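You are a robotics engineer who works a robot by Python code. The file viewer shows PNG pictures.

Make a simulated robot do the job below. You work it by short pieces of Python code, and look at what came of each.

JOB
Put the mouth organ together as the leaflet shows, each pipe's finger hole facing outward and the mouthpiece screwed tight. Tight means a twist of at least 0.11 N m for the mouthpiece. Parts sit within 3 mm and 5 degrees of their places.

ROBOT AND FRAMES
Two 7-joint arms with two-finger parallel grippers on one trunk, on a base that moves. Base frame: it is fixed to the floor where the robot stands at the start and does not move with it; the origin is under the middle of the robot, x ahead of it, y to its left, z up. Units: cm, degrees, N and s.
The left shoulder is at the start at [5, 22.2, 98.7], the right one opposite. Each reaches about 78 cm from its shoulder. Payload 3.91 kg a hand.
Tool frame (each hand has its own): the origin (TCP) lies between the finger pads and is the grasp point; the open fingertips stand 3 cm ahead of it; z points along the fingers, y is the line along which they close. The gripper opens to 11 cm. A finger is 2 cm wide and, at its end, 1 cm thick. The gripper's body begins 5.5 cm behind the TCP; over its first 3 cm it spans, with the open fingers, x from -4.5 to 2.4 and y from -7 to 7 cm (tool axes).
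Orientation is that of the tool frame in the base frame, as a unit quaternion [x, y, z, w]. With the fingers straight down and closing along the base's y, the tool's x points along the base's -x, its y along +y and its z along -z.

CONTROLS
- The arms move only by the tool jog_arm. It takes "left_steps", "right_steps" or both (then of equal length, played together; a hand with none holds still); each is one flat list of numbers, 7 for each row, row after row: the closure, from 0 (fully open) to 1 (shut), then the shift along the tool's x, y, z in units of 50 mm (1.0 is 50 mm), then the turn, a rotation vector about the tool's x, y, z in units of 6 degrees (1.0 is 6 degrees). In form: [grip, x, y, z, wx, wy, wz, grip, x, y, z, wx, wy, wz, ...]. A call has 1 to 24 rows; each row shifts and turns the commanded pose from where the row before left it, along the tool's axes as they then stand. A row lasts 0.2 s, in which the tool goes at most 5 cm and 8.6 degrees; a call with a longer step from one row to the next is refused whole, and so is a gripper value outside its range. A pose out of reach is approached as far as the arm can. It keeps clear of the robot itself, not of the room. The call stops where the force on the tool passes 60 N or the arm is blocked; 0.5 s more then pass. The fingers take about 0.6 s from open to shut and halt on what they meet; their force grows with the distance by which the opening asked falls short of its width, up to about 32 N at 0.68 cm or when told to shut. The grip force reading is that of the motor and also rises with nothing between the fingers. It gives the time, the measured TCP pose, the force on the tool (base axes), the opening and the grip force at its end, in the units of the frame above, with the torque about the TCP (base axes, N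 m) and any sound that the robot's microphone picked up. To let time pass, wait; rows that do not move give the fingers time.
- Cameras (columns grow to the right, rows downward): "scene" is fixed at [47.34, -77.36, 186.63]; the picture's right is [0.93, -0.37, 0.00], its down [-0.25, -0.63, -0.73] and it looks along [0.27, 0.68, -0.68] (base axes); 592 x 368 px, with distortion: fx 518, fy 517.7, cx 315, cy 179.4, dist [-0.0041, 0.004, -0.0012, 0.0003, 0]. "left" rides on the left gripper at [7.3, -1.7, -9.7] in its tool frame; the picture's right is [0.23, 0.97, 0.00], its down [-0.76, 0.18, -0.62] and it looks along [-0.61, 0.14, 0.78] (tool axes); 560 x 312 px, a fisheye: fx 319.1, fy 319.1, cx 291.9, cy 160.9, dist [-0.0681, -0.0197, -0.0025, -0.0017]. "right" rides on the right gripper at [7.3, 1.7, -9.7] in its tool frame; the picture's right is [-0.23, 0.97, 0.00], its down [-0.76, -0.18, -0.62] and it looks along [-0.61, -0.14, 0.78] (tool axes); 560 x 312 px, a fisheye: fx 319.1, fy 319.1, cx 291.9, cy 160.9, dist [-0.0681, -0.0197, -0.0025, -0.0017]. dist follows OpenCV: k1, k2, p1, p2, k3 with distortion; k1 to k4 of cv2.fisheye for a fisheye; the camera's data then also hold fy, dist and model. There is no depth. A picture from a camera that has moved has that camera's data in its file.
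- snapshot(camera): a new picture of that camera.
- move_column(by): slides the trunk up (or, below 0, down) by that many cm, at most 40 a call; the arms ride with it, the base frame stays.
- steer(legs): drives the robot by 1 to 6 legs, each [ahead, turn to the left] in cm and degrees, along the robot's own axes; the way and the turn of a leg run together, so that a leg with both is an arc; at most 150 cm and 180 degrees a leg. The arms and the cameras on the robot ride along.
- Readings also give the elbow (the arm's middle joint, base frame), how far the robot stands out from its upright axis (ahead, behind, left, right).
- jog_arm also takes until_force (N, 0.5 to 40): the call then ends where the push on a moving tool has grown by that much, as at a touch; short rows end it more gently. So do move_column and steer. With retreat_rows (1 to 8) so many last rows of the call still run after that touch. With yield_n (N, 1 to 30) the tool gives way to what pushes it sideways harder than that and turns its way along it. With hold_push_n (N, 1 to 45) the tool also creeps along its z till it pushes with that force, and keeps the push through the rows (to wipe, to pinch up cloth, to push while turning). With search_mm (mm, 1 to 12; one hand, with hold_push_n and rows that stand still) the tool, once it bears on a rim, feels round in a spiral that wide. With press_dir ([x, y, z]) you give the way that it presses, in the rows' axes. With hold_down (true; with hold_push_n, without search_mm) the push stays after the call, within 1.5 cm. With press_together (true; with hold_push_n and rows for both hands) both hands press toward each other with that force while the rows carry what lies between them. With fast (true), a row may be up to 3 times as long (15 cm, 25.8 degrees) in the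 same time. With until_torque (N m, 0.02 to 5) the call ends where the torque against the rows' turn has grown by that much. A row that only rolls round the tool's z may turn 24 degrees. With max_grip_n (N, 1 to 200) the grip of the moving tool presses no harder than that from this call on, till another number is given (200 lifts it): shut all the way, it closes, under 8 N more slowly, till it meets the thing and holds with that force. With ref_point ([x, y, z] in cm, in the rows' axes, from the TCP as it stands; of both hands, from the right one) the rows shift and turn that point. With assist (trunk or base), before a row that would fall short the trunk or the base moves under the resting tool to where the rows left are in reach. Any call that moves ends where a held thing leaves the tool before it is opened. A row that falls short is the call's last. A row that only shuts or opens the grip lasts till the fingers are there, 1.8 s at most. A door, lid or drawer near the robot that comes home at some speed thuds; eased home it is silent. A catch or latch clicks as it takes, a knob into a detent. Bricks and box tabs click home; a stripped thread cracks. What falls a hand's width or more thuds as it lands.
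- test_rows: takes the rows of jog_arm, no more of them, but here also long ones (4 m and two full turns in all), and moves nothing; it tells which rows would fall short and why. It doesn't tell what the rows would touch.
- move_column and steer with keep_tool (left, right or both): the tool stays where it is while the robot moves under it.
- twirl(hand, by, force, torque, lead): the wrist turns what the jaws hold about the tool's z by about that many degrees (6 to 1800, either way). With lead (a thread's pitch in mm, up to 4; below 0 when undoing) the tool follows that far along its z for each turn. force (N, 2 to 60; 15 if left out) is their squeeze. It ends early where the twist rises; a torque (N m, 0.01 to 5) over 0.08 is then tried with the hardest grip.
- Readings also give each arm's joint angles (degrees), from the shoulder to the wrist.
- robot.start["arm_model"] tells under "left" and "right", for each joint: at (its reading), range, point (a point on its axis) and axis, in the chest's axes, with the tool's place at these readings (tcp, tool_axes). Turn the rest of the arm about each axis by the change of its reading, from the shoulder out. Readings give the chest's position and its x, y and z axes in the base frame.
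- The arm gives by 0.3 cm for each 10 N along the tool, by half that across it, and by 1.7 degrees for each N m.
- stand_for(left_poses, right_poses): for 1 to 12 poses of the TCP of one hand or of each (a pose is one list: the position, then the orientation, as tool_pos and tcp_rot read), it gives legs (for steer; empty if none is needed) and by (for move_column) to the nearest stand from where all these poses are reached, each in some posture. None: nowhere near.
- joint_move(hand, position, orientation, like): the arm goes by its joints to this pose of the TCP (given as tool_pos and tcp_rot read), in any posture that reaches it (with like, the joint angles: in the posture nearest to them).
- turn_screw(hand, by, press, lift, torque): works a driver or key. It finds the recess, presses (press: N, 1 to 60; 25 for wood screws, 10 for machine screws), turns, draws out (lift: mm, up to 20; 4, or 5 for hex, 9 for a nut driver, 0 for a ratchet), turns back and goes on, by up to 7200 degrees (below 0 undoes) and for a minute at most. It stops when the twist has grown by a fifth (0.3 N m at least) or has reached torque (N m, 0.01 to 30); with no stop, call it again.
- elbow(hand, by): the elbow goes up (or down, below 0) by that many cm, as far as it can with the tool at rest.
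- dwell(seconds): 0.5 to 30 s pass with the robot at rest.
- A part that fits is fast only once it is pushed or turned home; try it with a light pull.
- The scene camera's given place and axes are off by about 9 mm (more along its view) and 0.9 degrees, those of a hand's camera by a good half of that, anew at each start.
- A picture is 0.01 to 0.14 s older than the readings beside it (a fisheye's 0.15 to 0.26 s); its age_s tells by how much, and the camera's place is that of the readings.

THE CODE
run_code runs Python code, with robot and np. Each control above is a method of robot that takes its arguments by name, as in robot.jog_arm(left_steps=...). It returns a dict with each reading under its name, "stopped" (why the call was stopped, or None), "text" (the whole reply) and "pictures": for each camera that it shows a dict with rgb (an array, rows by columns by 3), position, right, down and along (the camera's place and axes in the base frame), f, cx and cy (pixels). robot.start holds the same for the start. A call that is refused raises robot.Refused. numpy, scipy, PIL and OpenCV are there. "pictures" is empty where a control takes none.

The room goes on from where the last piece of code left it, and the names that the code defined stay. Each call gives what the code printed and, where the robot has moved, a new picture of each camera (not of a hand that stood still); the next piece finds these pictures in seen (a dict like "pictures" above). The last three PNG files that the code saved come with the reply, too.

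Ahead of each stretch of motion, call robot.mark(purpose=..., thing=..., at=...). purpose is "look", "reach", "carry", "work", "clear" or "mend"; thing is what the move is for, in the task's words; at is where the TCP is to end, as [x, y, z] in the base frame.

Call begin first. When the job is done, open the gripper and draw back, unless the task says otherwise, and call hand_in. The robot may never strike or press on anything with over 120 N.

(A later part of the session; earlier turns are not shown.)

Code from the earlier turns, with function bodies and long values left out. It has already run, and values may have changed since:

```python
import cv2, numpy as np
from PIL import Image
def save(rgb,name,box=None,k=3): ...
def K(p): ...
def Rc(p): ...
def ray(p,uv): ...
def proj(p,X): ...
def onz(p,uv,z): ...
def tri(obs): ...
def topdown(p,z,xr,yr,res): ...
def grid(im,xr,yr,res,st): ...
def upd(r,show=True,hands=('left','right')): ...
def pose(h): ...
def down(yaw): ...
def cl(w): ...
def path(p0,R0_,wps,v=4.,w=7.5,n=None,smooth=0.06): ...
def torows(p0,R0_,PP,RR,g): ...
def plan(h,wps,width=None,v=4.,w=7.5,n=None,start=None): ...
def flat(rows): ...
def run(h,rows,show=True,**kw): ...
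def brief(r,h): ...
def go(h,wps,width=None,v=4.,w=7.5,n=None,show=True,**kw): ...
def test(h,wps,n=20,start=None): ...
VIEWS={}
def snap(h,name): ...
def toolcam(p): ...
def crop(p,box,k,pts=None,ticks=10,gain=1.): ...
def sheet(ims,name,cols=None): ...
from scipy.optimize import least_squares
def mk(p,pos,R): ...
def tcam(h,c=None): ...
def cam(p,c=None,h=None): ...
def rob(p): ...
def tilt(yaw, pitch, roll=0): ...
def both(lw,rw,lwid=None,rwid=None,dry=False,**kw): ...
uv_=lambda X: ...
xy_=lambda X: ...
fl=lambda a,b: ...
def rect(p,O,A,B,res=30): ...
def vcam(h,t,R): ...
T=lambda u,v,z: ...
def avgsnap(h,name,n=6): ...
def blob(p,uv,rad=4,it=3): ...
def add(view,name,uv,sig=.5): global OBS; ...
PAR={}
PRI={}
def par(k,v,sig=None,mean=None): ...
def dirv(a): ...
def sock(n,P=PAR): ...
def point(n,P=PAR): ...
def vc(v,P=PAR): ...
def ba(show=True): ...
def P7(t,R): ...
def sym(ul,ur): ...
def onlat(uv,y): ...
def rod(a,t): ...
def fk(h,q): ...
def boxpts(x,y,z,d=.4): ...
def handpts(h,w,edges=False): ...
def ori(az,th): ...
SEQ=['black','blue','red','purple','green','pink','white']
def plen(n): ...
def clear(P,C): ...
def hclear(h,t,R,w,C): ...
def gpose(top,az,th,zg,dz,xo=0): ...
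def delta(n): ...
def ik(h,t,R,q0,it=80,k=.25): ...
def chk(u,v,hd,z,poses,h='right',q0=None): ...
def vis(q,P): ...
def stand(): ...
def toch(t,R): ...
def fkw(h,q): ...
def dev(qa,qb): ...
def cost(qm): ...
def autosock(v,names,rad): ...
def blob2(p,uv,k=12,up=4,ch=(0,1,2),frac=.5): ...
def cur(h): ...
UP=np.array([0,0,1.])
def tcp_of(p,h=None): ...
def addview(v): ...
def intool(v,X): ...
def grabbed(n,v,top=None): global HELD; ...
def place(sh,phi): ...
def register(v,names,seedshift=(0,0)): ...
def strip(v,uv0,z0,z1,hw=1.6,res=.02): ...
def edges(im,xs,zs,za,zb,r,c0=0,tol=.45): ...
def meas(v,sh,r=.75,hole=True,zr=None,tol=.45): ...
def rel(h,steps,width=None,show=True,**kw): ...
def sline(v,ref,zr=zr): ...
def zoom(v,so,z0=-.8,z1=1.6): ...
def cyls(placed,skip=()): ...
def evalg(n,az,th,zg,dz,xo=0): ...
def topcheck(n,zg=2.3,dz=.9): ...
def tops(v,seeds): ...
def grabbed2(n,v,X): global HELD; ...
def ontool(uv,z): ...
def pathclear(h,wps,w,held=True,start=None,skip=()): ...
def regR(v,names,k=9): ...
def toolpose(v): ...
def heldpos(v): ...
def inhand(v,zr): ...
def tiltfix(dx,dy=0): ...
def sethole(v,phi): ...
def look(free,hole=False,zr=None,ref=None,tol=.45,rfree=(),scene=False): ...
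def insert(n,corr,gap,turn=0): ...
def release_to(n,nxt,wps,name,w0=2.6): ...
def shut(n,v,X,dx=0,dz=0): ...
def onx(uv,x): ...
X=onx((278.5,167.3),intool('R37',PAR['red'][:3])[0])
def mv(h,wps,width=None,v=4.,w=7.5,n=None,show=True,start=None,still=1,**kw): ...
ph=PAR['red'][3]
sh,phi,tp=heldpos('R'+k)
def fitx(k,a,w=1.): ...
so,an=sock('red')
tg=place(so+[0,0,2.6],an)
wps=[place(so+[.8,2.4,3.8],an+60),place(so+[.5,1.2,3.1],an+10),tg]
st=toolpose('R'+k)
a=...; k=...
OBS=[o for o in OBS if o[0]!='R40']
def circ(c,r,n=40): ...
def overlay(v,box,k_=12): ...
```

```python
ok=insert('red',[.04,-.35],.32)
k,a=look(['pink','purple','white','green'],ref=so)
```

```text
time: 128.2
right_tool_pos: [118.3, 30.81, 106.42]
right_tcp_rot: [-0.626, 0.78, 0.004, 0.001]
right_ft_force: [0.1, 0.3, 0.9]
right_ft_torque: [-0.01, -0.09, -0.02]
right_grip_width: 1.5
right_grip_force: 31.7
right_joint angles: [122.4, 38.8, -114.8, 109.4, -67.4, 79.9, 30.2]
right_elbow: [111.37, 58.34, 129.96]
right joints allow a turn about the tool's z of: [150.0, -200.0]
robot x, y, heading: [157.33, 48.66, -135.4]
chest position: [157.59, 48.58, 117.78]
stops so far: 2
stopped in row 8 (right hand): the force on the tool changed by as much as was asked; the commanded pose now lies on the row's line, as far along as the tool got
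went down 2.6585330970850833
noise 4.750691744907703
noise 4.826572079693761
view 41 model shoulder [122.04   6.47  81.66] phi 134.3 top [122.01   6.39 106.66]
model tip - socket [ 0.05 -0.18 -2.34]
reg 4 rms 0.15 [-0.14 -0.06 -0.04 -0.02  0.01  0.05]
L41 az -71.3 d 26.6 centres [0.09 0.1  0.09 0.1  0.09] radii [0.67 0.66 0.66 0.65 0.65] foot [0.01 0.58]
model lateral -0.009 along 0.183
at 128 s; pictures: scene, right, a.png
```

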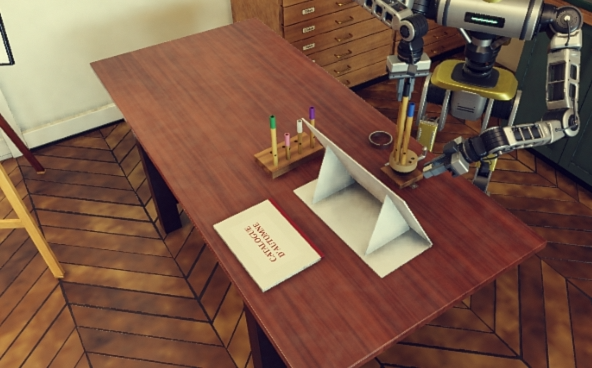

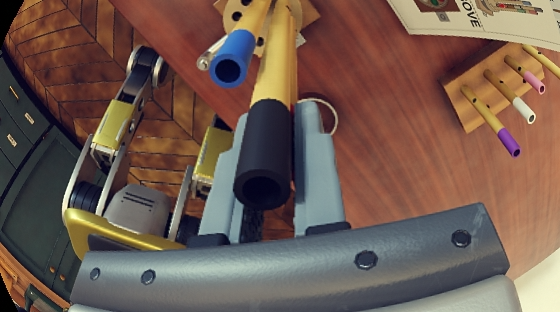

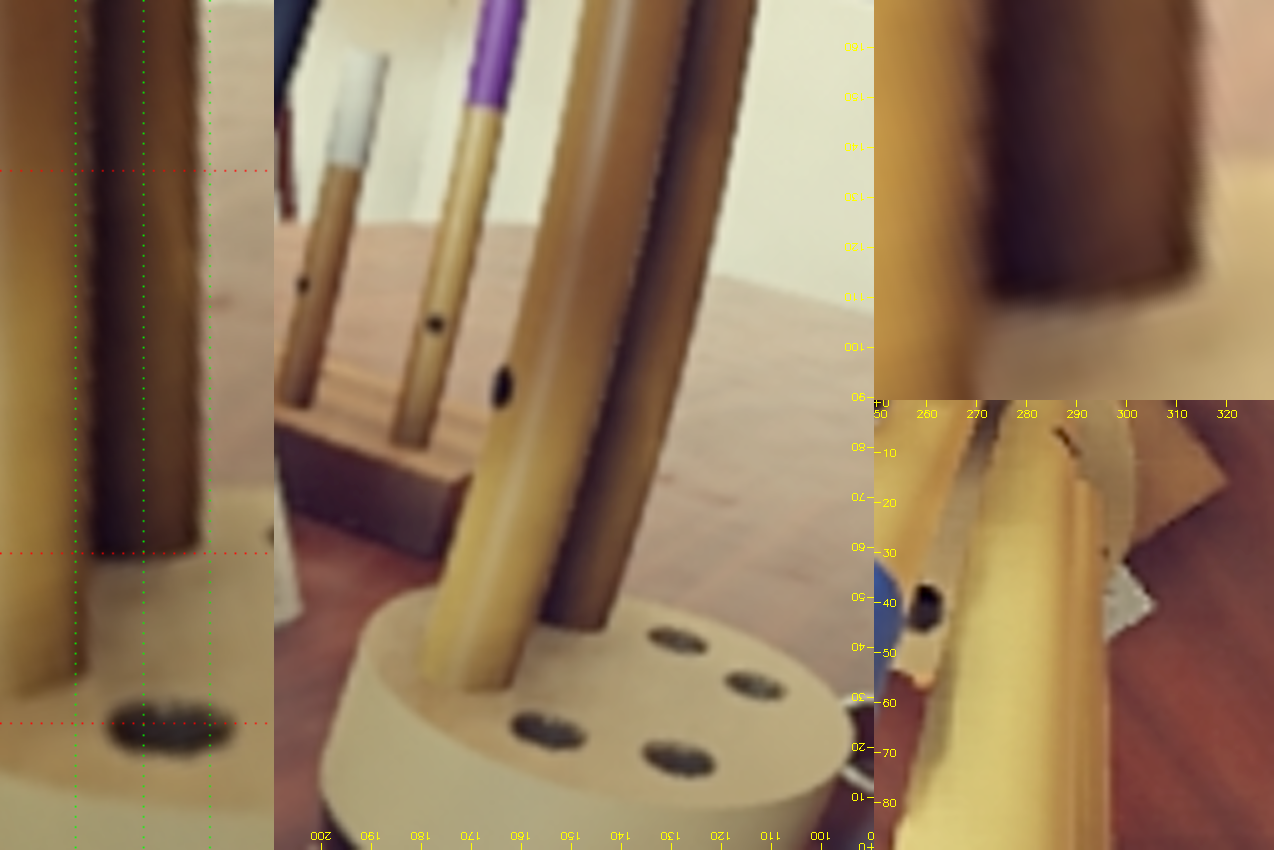

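```python
g=gpose(PAR['purple'][:3],-2,22,2.0,1.1);t,R=cur('right')
print(evalg('purple',-2,22,2.0,1.1)[2:])
wps=[(t+xy_([.05,.15,4.5]),R),(t+xy_([-1,6,7]),ori(-105,0)),(g[0]+xy_([5,-5,13]),ori(-25,15)),(g[0]+5*UP,g[1]),g]
if release_to('red','purple',wps,'purple pipe'): v,X=topcheck('purple')
```

```text
([(3.35, 'white'), (9, None)], [(0.31, 'blue'), (1.42, 'blue')], (0.6, 'blue'))
clearance fingers/body/pipe [(0.39, 'red'), (2.48, 'black'), (9, None)]
every row is in reach
noise 1.4611201960931341
noise 4.560597909035409
released view 42
time: 134.2
right_tool_pos: [98.42, 51.24, 93.61]
right_tcp_rot: [0.978, 0.083, -0.19, 0.016]
right_ft_force: [0.0, -0.4, 0.6]
right_ft_torque: [-0.01, 0.0, 0.01]
right_grip_width: 3.18
right_grip_force: 0.0
right_joint angles: [110.1, 85.5, -124.0, 115.7, -116.1, 68.6, -108.3]
right_elbow: [115.01, 79.0, 118.2]
right joints allow a turn about the tool's z of: [280.0, -60.0]
robot x, y, heading: [157.33, 48.67, -135.4]
chest position: [157.57, 48.57, 117.79]
stops so far: 2
noise 2.879665637166605
R43 pred [284.53 154.95] seen [286.15 155.02] top in tool: model [-0.39  0.11  1.03] seen [-0.42  0.18  1.04]
at 134 s; pictures: scene, right, a.png
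```

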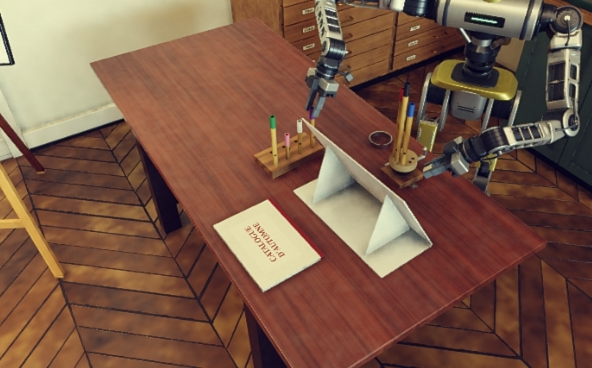

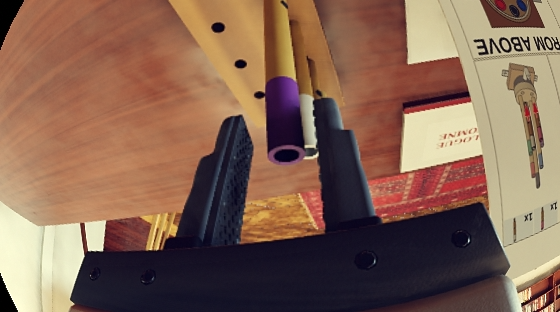

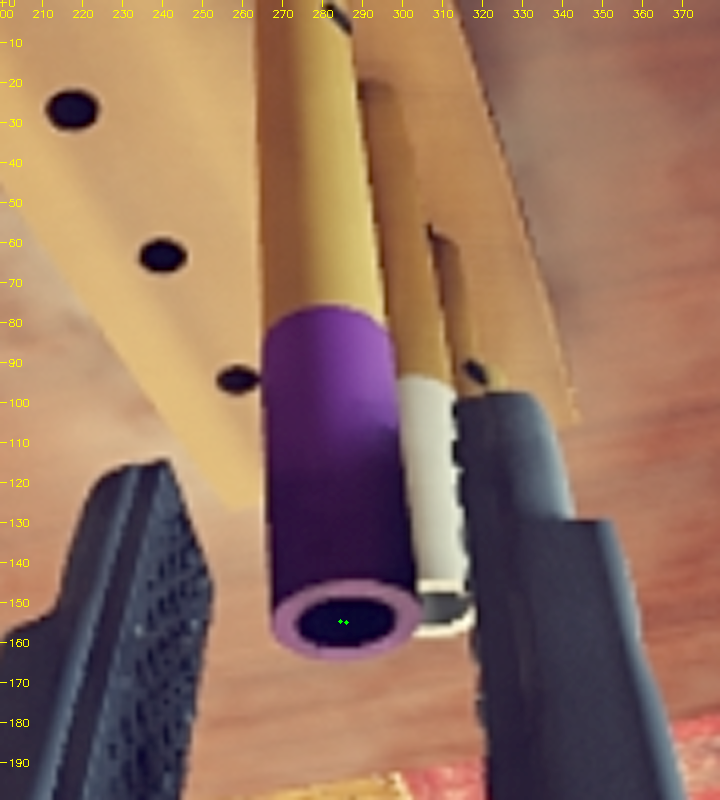

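```python
def point(n,P=PAR):
    if n in P: return P[n]
    k,c=n.split('_')
    if k=='s': return sock(c,P)[0]
    q=P[c]
    if k=='t': return q[:3]
    if k=='h': return np.r_[q[:2],P['pipe'][1]-4.5]
    if k=='b': return q[:3]-[0,0,P['pipe'][2]]
    if k=='f': return np.r_[q[:2],P['pipe'][1]]+P['pipe'][0]*dirv(q[3])
add(v,'t_purple',(286.15,155.02),.25)
for n,uv in dict(red=(217.7,27),blue=(240,63.3)).items(): add(v,'h_'+n,blob2(VIEWS[v],uv,10),.2)
add(v,'h_black',(258.8,94.3),.3);add(v,'f_pink',(318.5,92.4),.3)
ba(False);X=intool(v,PAR['purple'][:3]);print(PAR['v'+v],X,PAR['right'])
shut('purple',v,X)
ph=PAR['purple'][3]
wps=[place((110,30,86),ph),place((120,24,89),ph-3),place((130,12,88.5),ph-8),place((129.5,4,87),ph-10),place((126.3,1.2,85.6),ph-12)]
if pathclear('right',wps,1.5)>1 and 'every row' in test('right',wps)['text']:
    robot.mark(purpose='carry',thing='purple pipe',at=list(wps[-1][0]))
    Image.open('a.png').save('b.png')
    mv('right',wps,v=3)
    k,a=look(['pink','purple','white'],hole=True)
```

```text
[ 0.02  0.05  0.01 -0.    0.03 -0.01] [-0.42  0.17  1.05] [ 0.42  0.56 -0.13  0.16 -0.08 -0.55]
time: 135.4
right_tool_pos: [98.5, 51.02, 93.67]
right_tcp_rot: [0.978, 0.083, -0.19, 0.016]
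right_ft_force: [0.9, 0.3, 0.4]
right_mean force: [-0.19, 0.11, 0.07]
right_ft_torque: [0.0, 0.01, -0.01]
right_grip_width: 1.47
right_grip_force: 31.9
right_joint angles: [110.1, 85.2, -124.0, 115.7, -116.1, 68.7, -107.9]
right_elbow: [114.57, 78.93, 118.03]
right joints allow a turn about the tool's z of: [280.0, -60.0]
robot x, y, heading: [157.33, 48.66, -135.4]
chest position: [157.57, 48.57, 117.79]
stops so far: 2
{'n': 'purple', 'top': array([-0.42,  0.  ,  1.05]), 'ax': array([-0.37, -0.  , -0.93]), 'hd': array([ 0.36,  0.92, -0.15]), 'L': 16}
time: 137.7
right_tool_pos: [98.6, 50.98, 98.23]
right_tcp_rot: [0.978, 0.083, -0.19, 0.016]
right_ft_force: [1.1, 0.7, -0.9]
right_ft_torque: [0.02, -0.02, 0.02]
right_grip_width: 1.47
right_grip_force: 32.0
right_joint angles: [113.9, 86.8, -118.5, 117.2, -111.4, 76.6, -111.6]
right_elbow: [115.1, 79.33, 118.2]
right joints allow a turn about the tool's z of: [280.0, -60.0]
robot x, y, heading: [157.33, 48.66, -135.4]
chest position: [157.57, 48.58, 117.79]
stops so far: 2
noise 6.771127040460508
view 44
clearance fingers/body/pipe [(2.54, 'blue'), (3.72, 'black'), (3.01, 'blue')]
right hand would fall short: row 10 (row 10: joint 4 at its end (1 is at the shoulder); short by 2.5 cm and 1.0 degrees; another posture of the arm reaches the last pose; with assist the robot looks for a place from which the rows are in reach)
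at 138 s; pictures: scene, right, a.png
```

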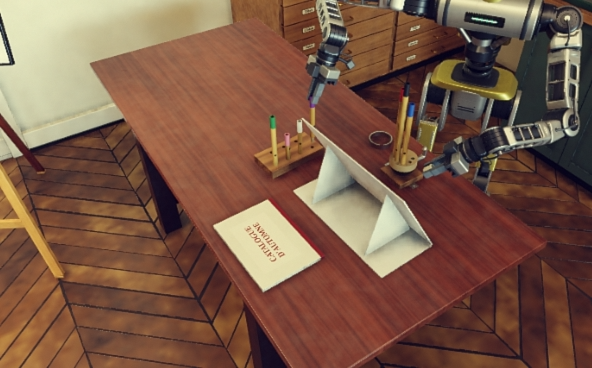

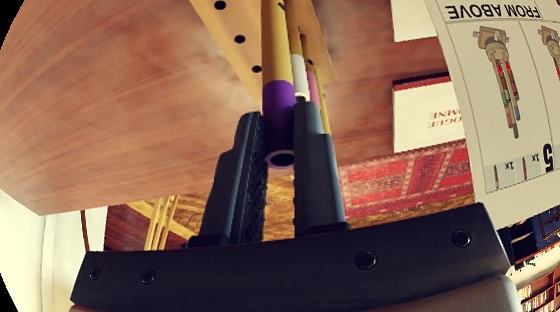

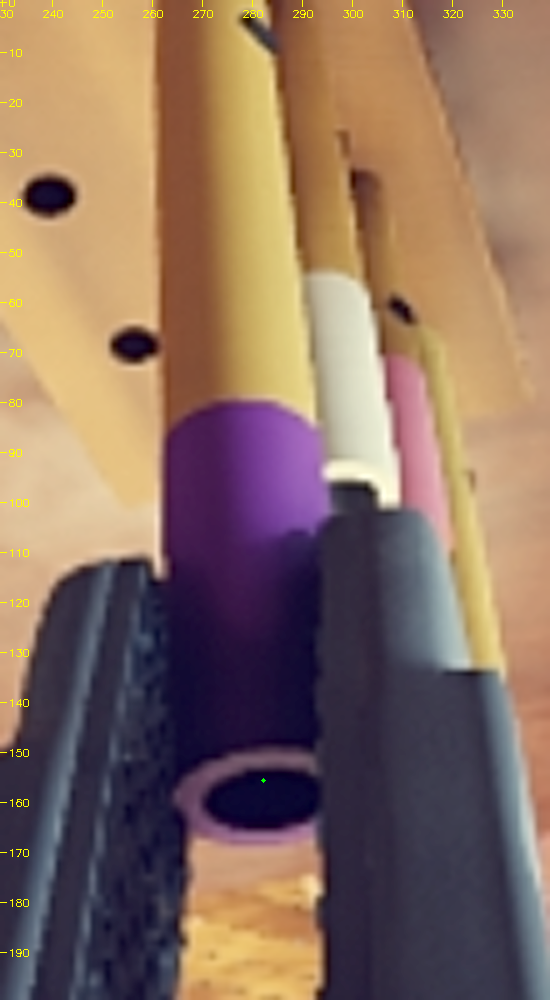

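```python
def slide_to(uv):
    o=least_squares(lambda s_:proj(tcam('right'),HELD['top']+s_[0]*HELD['ax']+[0,s_[1],0])-uv,[0,0]);print('slide',o.x,o.fun);HELD['top']=HELD['top']+o.x[0]*HELD['ax']+[0,o.x[1],0]
slide_to((282.4,159.2))
PRI['vR43']=(np.array([0,0,.2,0,0,0]),np.array([.07,.07,.08,.07,.07,.07]))
wps=[place((110,29,86),ph),place((118,20,89),ph-3),place((126.3,10.5,90),ph-8),place((127.3,5,88),ph-10),place((126.3,1.2,85.6),ph-12)]
if pathclear('right',wps,1.5)>1 and 'every row' in test('right',wps)['text']:
    robot.mark(purpose='carry',thing='purple pipe',at=list(wps[-1][0]))
    mv('right',wps,v=2.5,still=3)
    k,a=look(['pink','purple','white'],hole=True)
```

```text
slide [ 0.18 -0.  ] [0. 0.]
clearance fingers/body/pipe [(2.33, 'red'), (3.21, 'black'), (3.0, 'blue')]
every row is in reach
time: 141.9
right_tool_pos: [124.24, 26.5, 102.1]
right_tcp_rot: [0.981, -0.019, -0.192, -0.002]
right_ft_force: [-0.2, 0.6, 0.3]
right_mean force: [0.08, -0.02, -0.59]
right_ft_torque: [-0.01, -0.02, -0.03]
right_grip_width: 1.47
right_grip_force: 32.1
right_joint angles: [111.3, 19.5, -107.3, 114.1, -90.4, 89.6, -41.5]
right_elbow: [113.51, 47.63, 127.72]
right joints allow a turn about the tool's z of: [210.0, -130.0]
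robot x, y, heading: [157.33, 48.66, -135.4]
chest position: [157.57, 48.57, 117.76]
stops so far: 2
noise 4.904963005723862
noise 5.386964558882964
view 45 model shoulder [126.27   1.12  85.55] phi -80.6 top [126.31   1.18 101.55]
reg 3 rms 0.69 [-0.1  -0.07  0.06 -0.11  0.03 -0.09]
L45 az -77.8 d 20.1 centres [-0.06 -0.06 -0.05 -0.05 -0.04] radii [0.79 0.79 0.79 0.78 0.78] foot [-0.04  0.52]
   hole x -0.043 z 4.40 -> phi -80.7
at 142 s; pictures: scene, right, a.png
```

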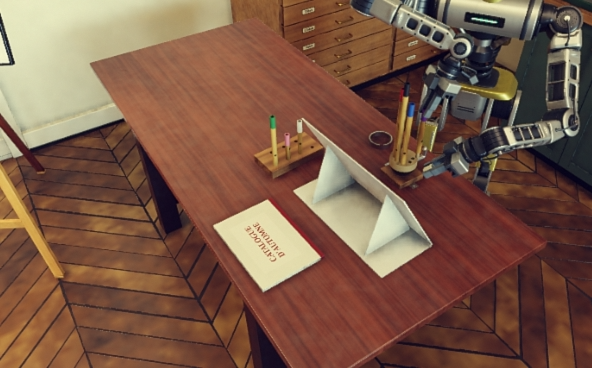

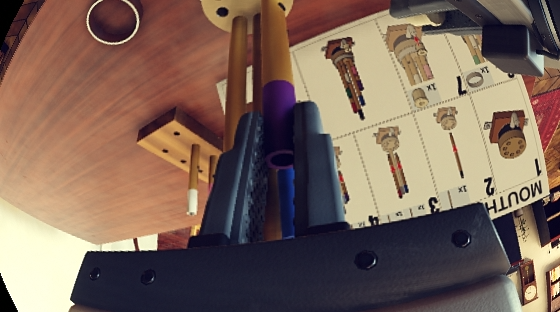

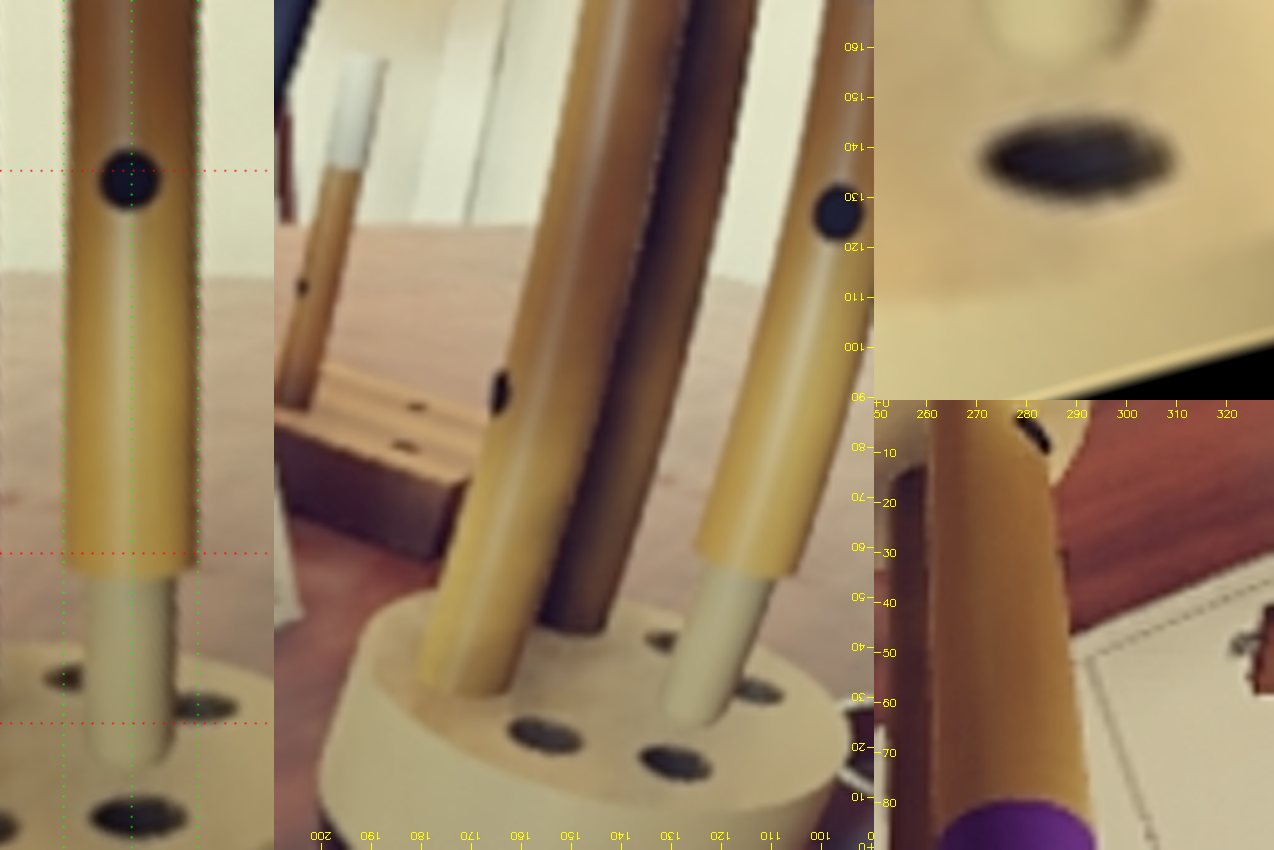

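```python
register('L'+k,['pink','purple']);regR('R'+k,['green']);sh,phi,tp=heldpos('R'+k);a=meas('L'+k,sh,r=.79);inhand('R'+k,[(5.5,7),(7,9),(9,11)])
fitx(k,a);sethole('R'+k,a['phi'])
so,an=sock('purple')
tg=place(so+[0,0,2.65],an);wps=[place(so+[.6,-.2,2.9],an),tg]
st=toolpose('R'+k)
if pathclear('right',wps,1.5,start=st)>.25:
    robot.mark(purpose='carry',thing='purple pipe',at=list(tg[0]))
    mv('right',wps,v=.8,w=6,start=st,until_force=4,still=2)
    k,a=look(['pink','white'],ref=so,rfree=['green','white'],hole=True)
    Image.open('a.png').save('b.png');overlay('R'+k,(205,0,305,45),7);inhand('R'+k,[(5.5,7),(7,9),(9,11)])
```

```text
reg 2 rms 0.03 [-0.11 -0.04  0.03  0.    0.02  0.05]
regR ['green'] rms 0.02 [-0.04 -0.02  0.01 -0.01  0.02  0.01]
L45 az -77.6 d 20.1 centres [-0.05 -0.04 -0.04 -0.04 -0.03] radii [0.79 0.79 0.79 0.78 0.77] foot [-0.03  0.53]
   hole x -0.043 z 4.39 -> phi -80.5
right cam lat (tool) [ 0.17 -0.98 -0.07] [0.04 0.03 0.04] [0.82 0.82 0.82] model top 0.07035023586257054
dx -0.03750779849734279
clearance fingers/body/pipe [(0.33, 'blue'), (1.53, 'black'), (0.54, 'blue')]
time: 143.7
right_tool_pos: [121.84, 26.69, 101.18]
right_tcp_rot: [0.976, -0.103, -0.19, -0.021]
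right_ft_force: [0.3, 0.1, 0.0]
right_mean force: [-0.23, -0.06, -0.37]
right_ft_torque: [-0.02, -0.01, -0.01]
right_grip_width: 1.47
right_grip_force: 31.8
right_joint angles: [109.6, 20.6, -109.2, 109.6, -89.8, 90.5, -37.4]
right_elbow: [113.19, 47.97, 126.68]
right joints allow a turn about the tool's z of: [210.0, -130.0]
robot x, y, heading: [157.33, 48.66, -135.4]
chest position: [157.58, 48.57, 117.76]
stops so far: 2
noise 6.833506827238849
noise 5.050802138344591
no sockets
view 46 model shoulder [123.96   2.01  84.49] phi -90.5 top [123.98   1.95 100.49]
model tip - socket [0.05 0.15 0.49]
reg 2 rms 0.05 [-0.13 -0.04  0.03 -0.    0.02  0.05]
L46 az -72.1 d 21.4 centres [ 0.02  0.02  0.02  0.01 -0.  ] radii [0.8 0.8 0.8 0.8 0.8] foot [0.03 0.56]
   hole x -0.225 z 4.34 -> phi -87.6
model lateral 0.091 along -0.129
tip-socket [0.05 0.15 0.49] top [123.98   1.95 100.49] phi -90.46624244885976
right cam lat (tool) [ 0.18 -0.98 -0.07] [-0.01 -0.04 -0.06] [0.84 0.85 0.85] model top -0.03433608568169937
at 144 s; pictures: scene, right, b.png, a.png
```

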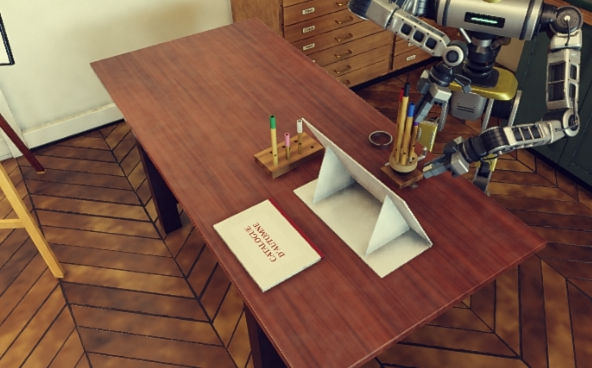

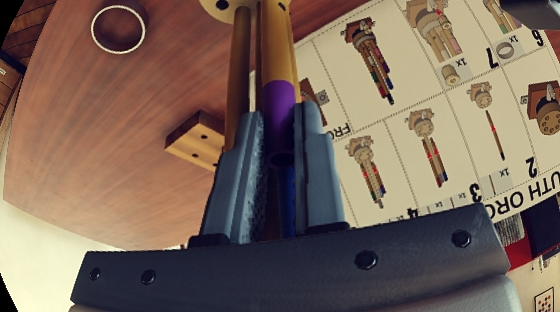

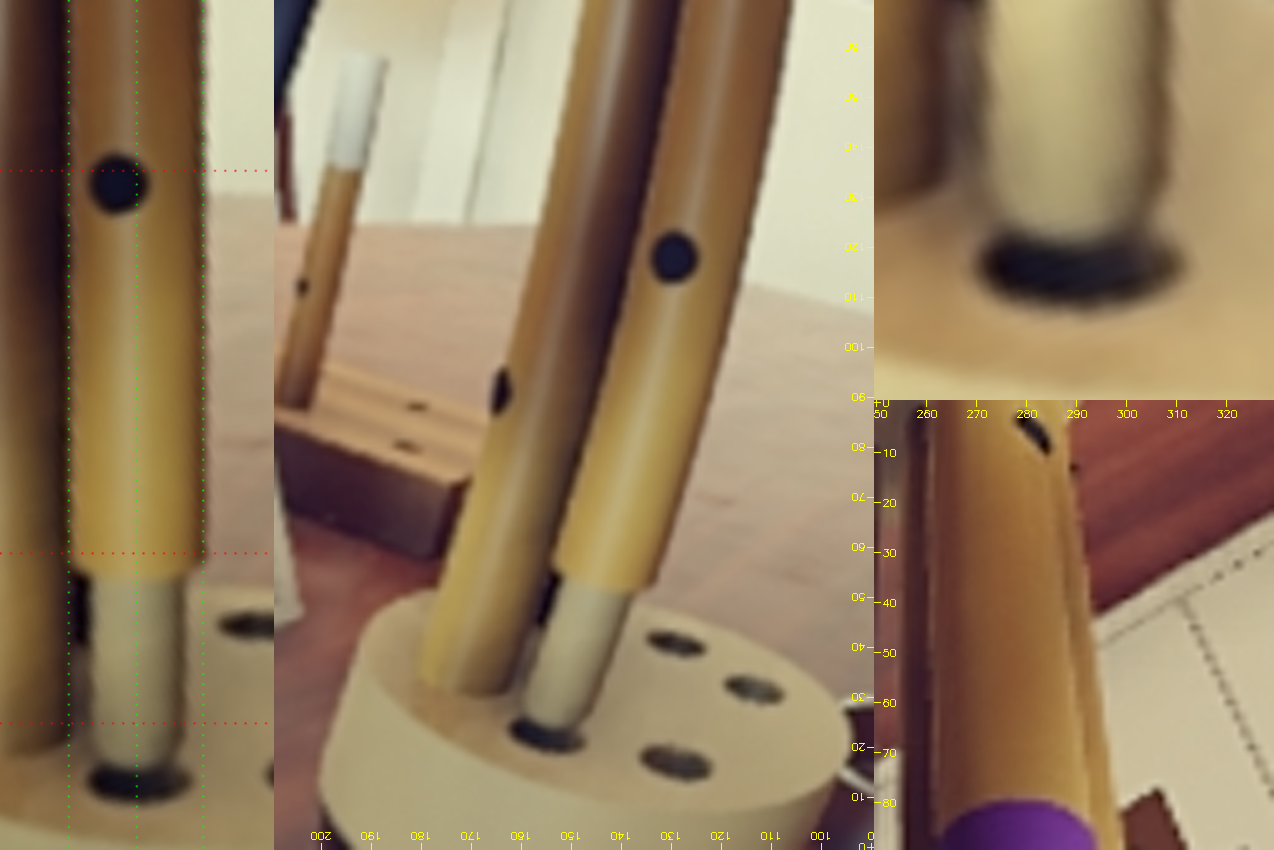

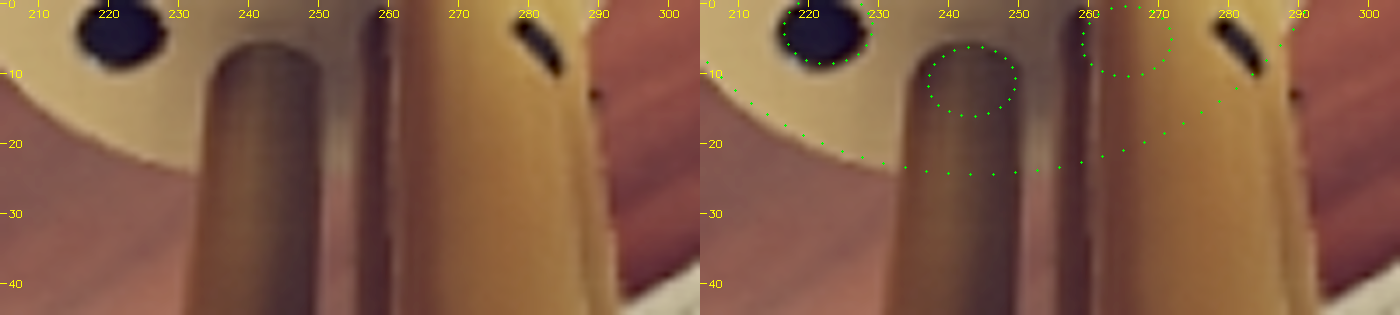

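```python
def regpts(v,X,U,sig=.25):
    X=xy_(np.array(X,float));U=np.array(U,float)
    def f(d): P=dict(PAR);P['v'+v]=d;return np.r_[(proj(vc(v,P),X)-U).ravel()/sig,d/.07]
    o=least_squares(f,np.zeros(6));PAR['v'+v]=o.x;print('regpts',o.x)
def tipoff(v):
    sh,phi,tp=heldpos(v);return sh+(sh-tp)*2.2/HELD['L']-sock(HELD['n'])[0]
regpts('R'+k,[sock('green')[0]],[(221.8,4.3)]);e=tipoff('R'+k);print(e,e@a['lat'],e@dirv(a['az']))
corr=-.03*a['lat']-(e@dirv(a['az']))*dirv(a['az']);print(corr)
ok=insert('purple',corr,.3,turn=-1)
k,a=look(['pink','white'],ref=so,rfree=['green'],hole=True)
```

```text
regpts [-0.   -0.08 -0.03 -0.04 -0.    0.02]
[0.03 0.06 0.46] 0.0423099116864456 -0.04660690937888807
[-0.01 -0.05  0.  ]
time: 147.3
right_tool_pos: [121.86, 26.56, 98.55]
right_tcp_rot: [0.975, -0.114, -0.19, -0.023]
right_ft_force: [1.3, 1.0, 0.8]
right_ft_torque: [-0.06, -0.04, 0.0]
right_grip_width: 1.47
right_grip_force: 31.8
right_joint angles: [106.7, 19.9, -111.0, 109.1, -92.6, 88.7, -35.0]
right_elbow: [112.89, 47.38, 125.18]
right joints allow a turn about the tool's z of: [210.0, -130.0]
robot x, y, heading: [157.33, 48.66, -135.4]
chest position: [157.59, 48.58, 117.74]
stops so far: 2
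stopped in row 7 (right hand): the force on the tool changed by as much as was asked; the commanded pose now lies on the row's line, as far along as the tool got
went down 2.5899465663856915
noise 3.628468713592463
noise 5.090426974403772
regR ['green'] rms 0.02 [-0.01 -0.08 -0.03 -0.04 -0.    0.02]
view 47 model shoulder [123.92   1.84  81.88] phi -91.7 top [123.94   1.81  97.88]
model tip - socket [ 0.01 -0.02 -2.12]
reg 2 rms 0.12 [-0.13 -0.08 -0.03 -0.02  0.02  0.04]
L47 az -72.1 d 21.5 centres [-0.02 -0.02 -0.02 -0.02 -0.03] radii [0.8  0.8  0.8  0.8  0.81] foot [-0.11  0.54]
   hole x -0.254 z 4.30 -> phi -89.7
model lateral 0.003 along 0.026
at 147 s; pictures: scene, right, a.png
```

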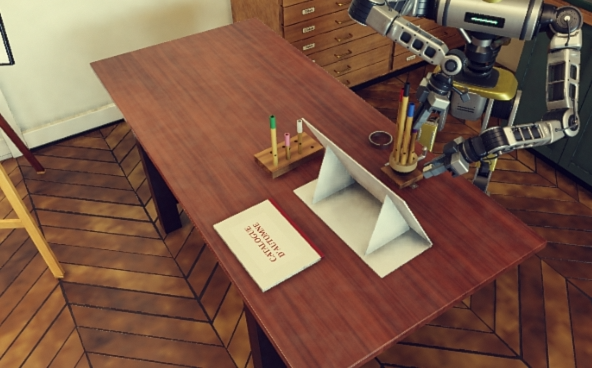

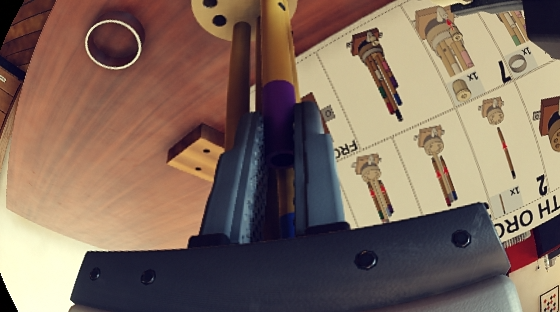

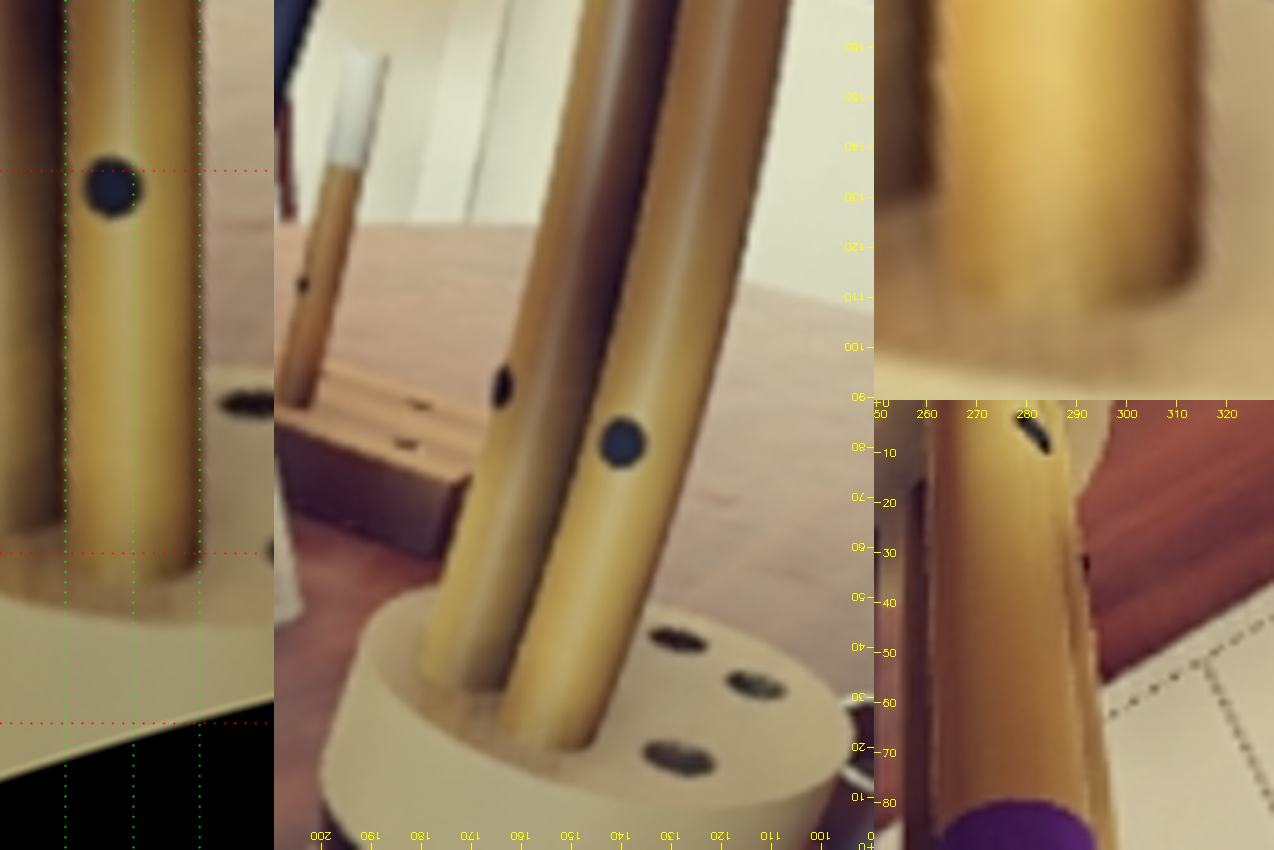

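```python
t,R=cur('right');zt=R.apply([0,0,1.])
for az in(6,9,12):
    g=gpose(PAR['green'][:3],az,0,2.3,.85,.35);print(az,evalg('green',az,0,2.3,.85,.35)[2:])
    wps=[(t-4*zt,R),(T(127.3,4,104.5),ori(-15,18)),(T(126.5,11.5,106),ori(-10,12)),(T(110,25,106),ori(-3,3)),(g[0]+xy_([3,0,6]),ori(az-3,0)),(g[0]+4.5*UP,g[1]),g]
    test('right',wps,n=24)
print(chk(*stand(),[g,(g[0]+4.5*UP,g[1])]))
```

```text
6 ([(7.17, 'leaflet'), (4.15, 'leaflet')], [(0.71, 'red'), (0.49, 'black')], (0.85, 'red'))
every row is in reach
9 ([(7.12, 'leaflet'), (4.05, 'leaflet')], [(0.75, 'red'), (0.59, 'black')], (0.92, 'red'))
every row is in reach
12 ([(7.08, 'leaflet'), (3.95, 'leaflet')], [(0.8, 'red'), (0.7, 'black')], (0.99, 'red'))
every row is in reach
[None, None]
at 147 s; pictures: scene
```

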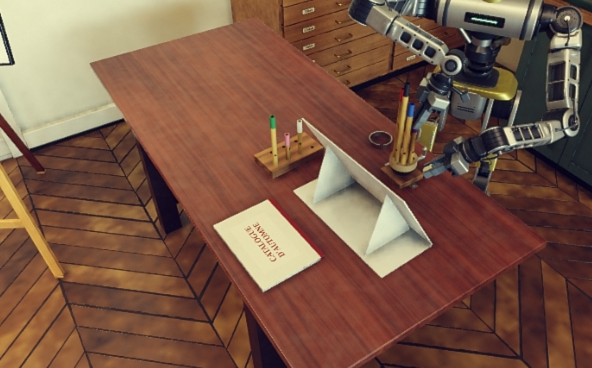

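```python
az=8;g=gpose(PAR['green'][:3],az,0,2.3,.8,.35)
wps=[(t-4*zt,R),(T(127.3,4,104.5),ori(-15,18)),(T(126.5,11.5,106),ori(-10,12)),(T(110,25,106),ori(-3,3)),(g[0]+xy_([3,0,6]),ori(az-3,0)),(g[0]+4.5*UP,g[1]),g]
_mv=mv
def mv(h,wps,still=2,**kw): return _mv(h,wps,still=still,**kw)
if release_to('purple','green',wps,'green pipe'): v,X=topcheck('green')
```

```text
clearance fingers/body/pipe [(0.46, 'purple'), (1.77, 'black'), (9, None)]
every row is in reach
noise 1.5282226249175606
noise 2.82703373015873
released view 48
time: 153.5
right_tool_pos: [82.91, 46.85, 97.49]
right_tcp_rot: [0.986, 0.169, 0.002, 0.0]
right_ft_force: [-0.2, 0.8, -0.2]
right_mean force: [0.08, -0.06, -0.23]
right_ft_torque: [-0.01, 0.03, 0.0]
right_grip_width: 3.24
right_grip_force: 0.0
right_joint angles: [93.3, 46.4, -105.0, 33.0, -78.1, 85.2, -168.9]
right_elbow: [108.7, 59.75, 118.69]
right joints allow a turn about the tool's z of: [340.0, 0.0]
robot x, y, heading: [157.33, 48.66, -135.4]
chest position: [157.58, 48.57, 117.77]
stops so far: 2
noise 2.601970214406466
R49 pred [278.44 135.91] seen [279.17 136.97] top in tool: model [0.37 0.01 1.43] seen [0.31 0.03 1.43]
at 154 s; pictures: scene, right, a.png
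```

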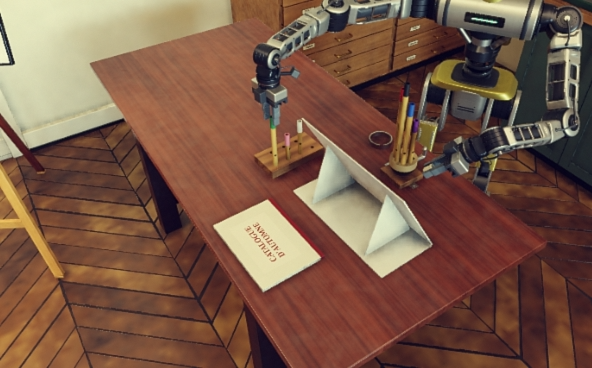

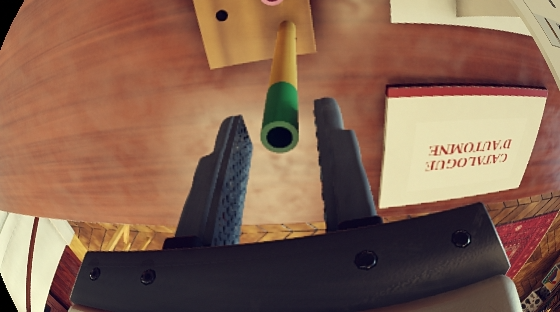

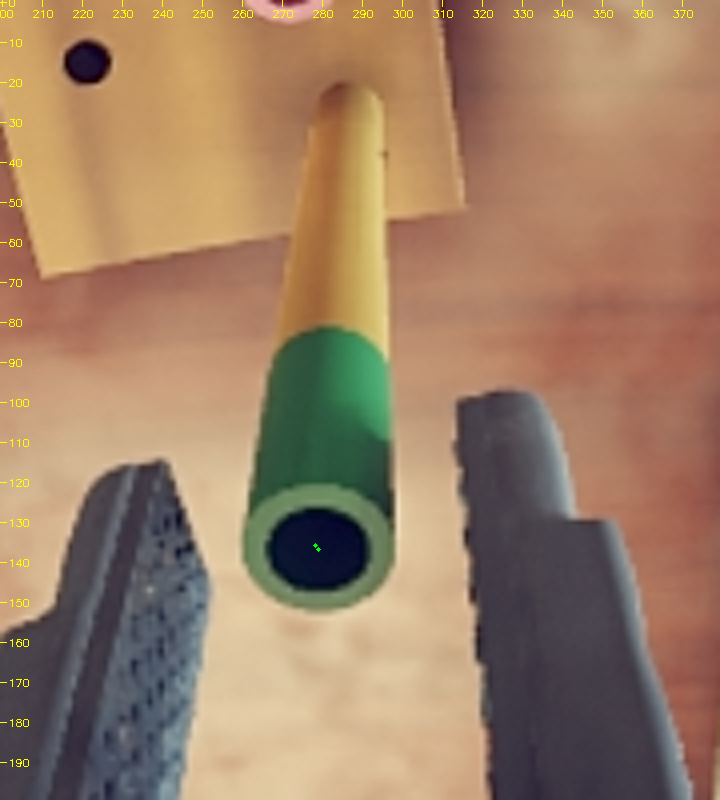

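```python
add(v,'t_green',(279.17,136.97),.25);add(v,'h_black',blob2(VIEWS[v],(221.3,15),10),.2);add(v,'C',(315.8,51.7),.5)
ba(False);X=intool(v,PAR['green'][:3]);print(PAR['v'+v],X)
shut('green',v,X);Image.open('a.png').save('b.png')
ph=PAR['green'][3]
wps=[place((91.8,32.5,85),ph-3),place((95,35,88),ph-6),place((103,35,91),ph-10),place((112,29,91),ph-12),place((122,17,88.5),ph-14),place((125.3,10.5,86),ph-15)]
if pathclear('right',wps,1.5)>1 and 'every row' in test('right',wps)['text']:
    robot.mark(purpose='carry',thing='green pipe',at=list(wps[-1][0]))
    mv('right',wps,v=3)
    k,a=look(['pink','white','green'],hole=True,rfree=['pink','white','green'])
```

```text
[ 0.02  0.02  0.01 -0.01 -0.04  0.  ] [0.33 0.03 1.41]
time: 154.7
right_tool_pos: [82.88, 46.82, 97.47]
right_tcp_rot: [0.986, 0.169, 0.002, 0.001]
right_ft_force: [0.6, 0.9, 0.7]
right_mean force: [0.34, 0.01, -0.42]
right_ft_torque: [0.01, -0.05, 0.02]
right_grip_width: 1.45
right_grip_force: 31.7
right_joint angles: [93.3, 46.3, -105.0, 32.8, -78.1, 85.2, -169.0]
right_elbow: [108.42, 59.97, 118.22]
right joints allow a turn about the tool's z of: [340.0, 0.0]
robot x, y, heading: [157.33, 48.67, -135.4]
chest position: [157.57, 48.57, 117.77]
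stops so far: 2
{'n': 'green', 'top': array([0.33, 0.  , 1.41]), 'ax': array([ 0., -0., -1.]), 'hd': array([-0.27,  0.96, -0.  ]), 'L': 19}
time: 156.9
right_tool_pos: [82.9, 46.87, 101.99]
right_tcp_rot: [0.986, 0.169, 0.002, 0.0]
right_ft_force: [-0.3, -0.8, -1.5]
right_ft_torque: [0.0, 0.05, -0.01]
right_grip_width: 1.45
right_grip_force: 32.1
right_joint angles: [98.4, 45.9, -104.8, 32.1, -79.4, 90.4, -169.3]
right_elbow: [108.44, 59.53, 120.5]
right joints allow a turn about the tool's z of: [340.0, 0.0]
robot x, y, heading: [157.33, 48.66, -135.4]
chest position: [157.58, 48.57, 117.77]
stops so far: 2
noise 4.302252583034458
view 50
clearance fingers/body/pipe [(1.59, 'red'), (2.08, 'black'), (3.12, 'pink')]
every row is in reach
time: 161.2
right_tool_pos: [120.4, 35.58, 106.17]
right_tcp_rot: [0.999, 0.04, -0.001, 0.001]
right_ft_force: [0.5, -0.4, 0.2]
right_mean force: [0.14, -0.07, -0.4]
right_ft_torque: [0.02, -0.02, 0.01]
right_grip_width: 1.45
right_grip_force: 32.2
right_joint angles: [116.0, 48.9, -104.4, 121.8, -72.8, 86.0, -69.6]
right_elbow: [110.22, 62.17, 126.4]
right joints allow a turn about the tool's z of: [260.0, -100.0]
robot x, y, heading: [157.33, 48.67, -135.4]
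chest position: [157.74, 48.44, 117.81]
stops so far: 2
noise 1.6743184853920032
noise 3.7645620987895647
regR ['green'] rms 0.03 [-0.   -0.08  0.   -0.05  0.    0.01]
view 51 model shoulder [125.22  10.44  85.77] phi -112.5 top [125.33  10.48 104.77]
reg 3 rms 0.08 [-0.14 -0.05  0.05  0.01  0.03  0.08]
L51 az -79.7 d 29.4 centres [0.09 0.09 0.09 0.1  0.1 ] radii [0.79 0.78 0.78 0.77 0.77] foot [0.08 0.54]
   hole x -0.484 z 4.56 -> phi -115.4
at 161 s; pictures: scene, right, b.png, a.png
```

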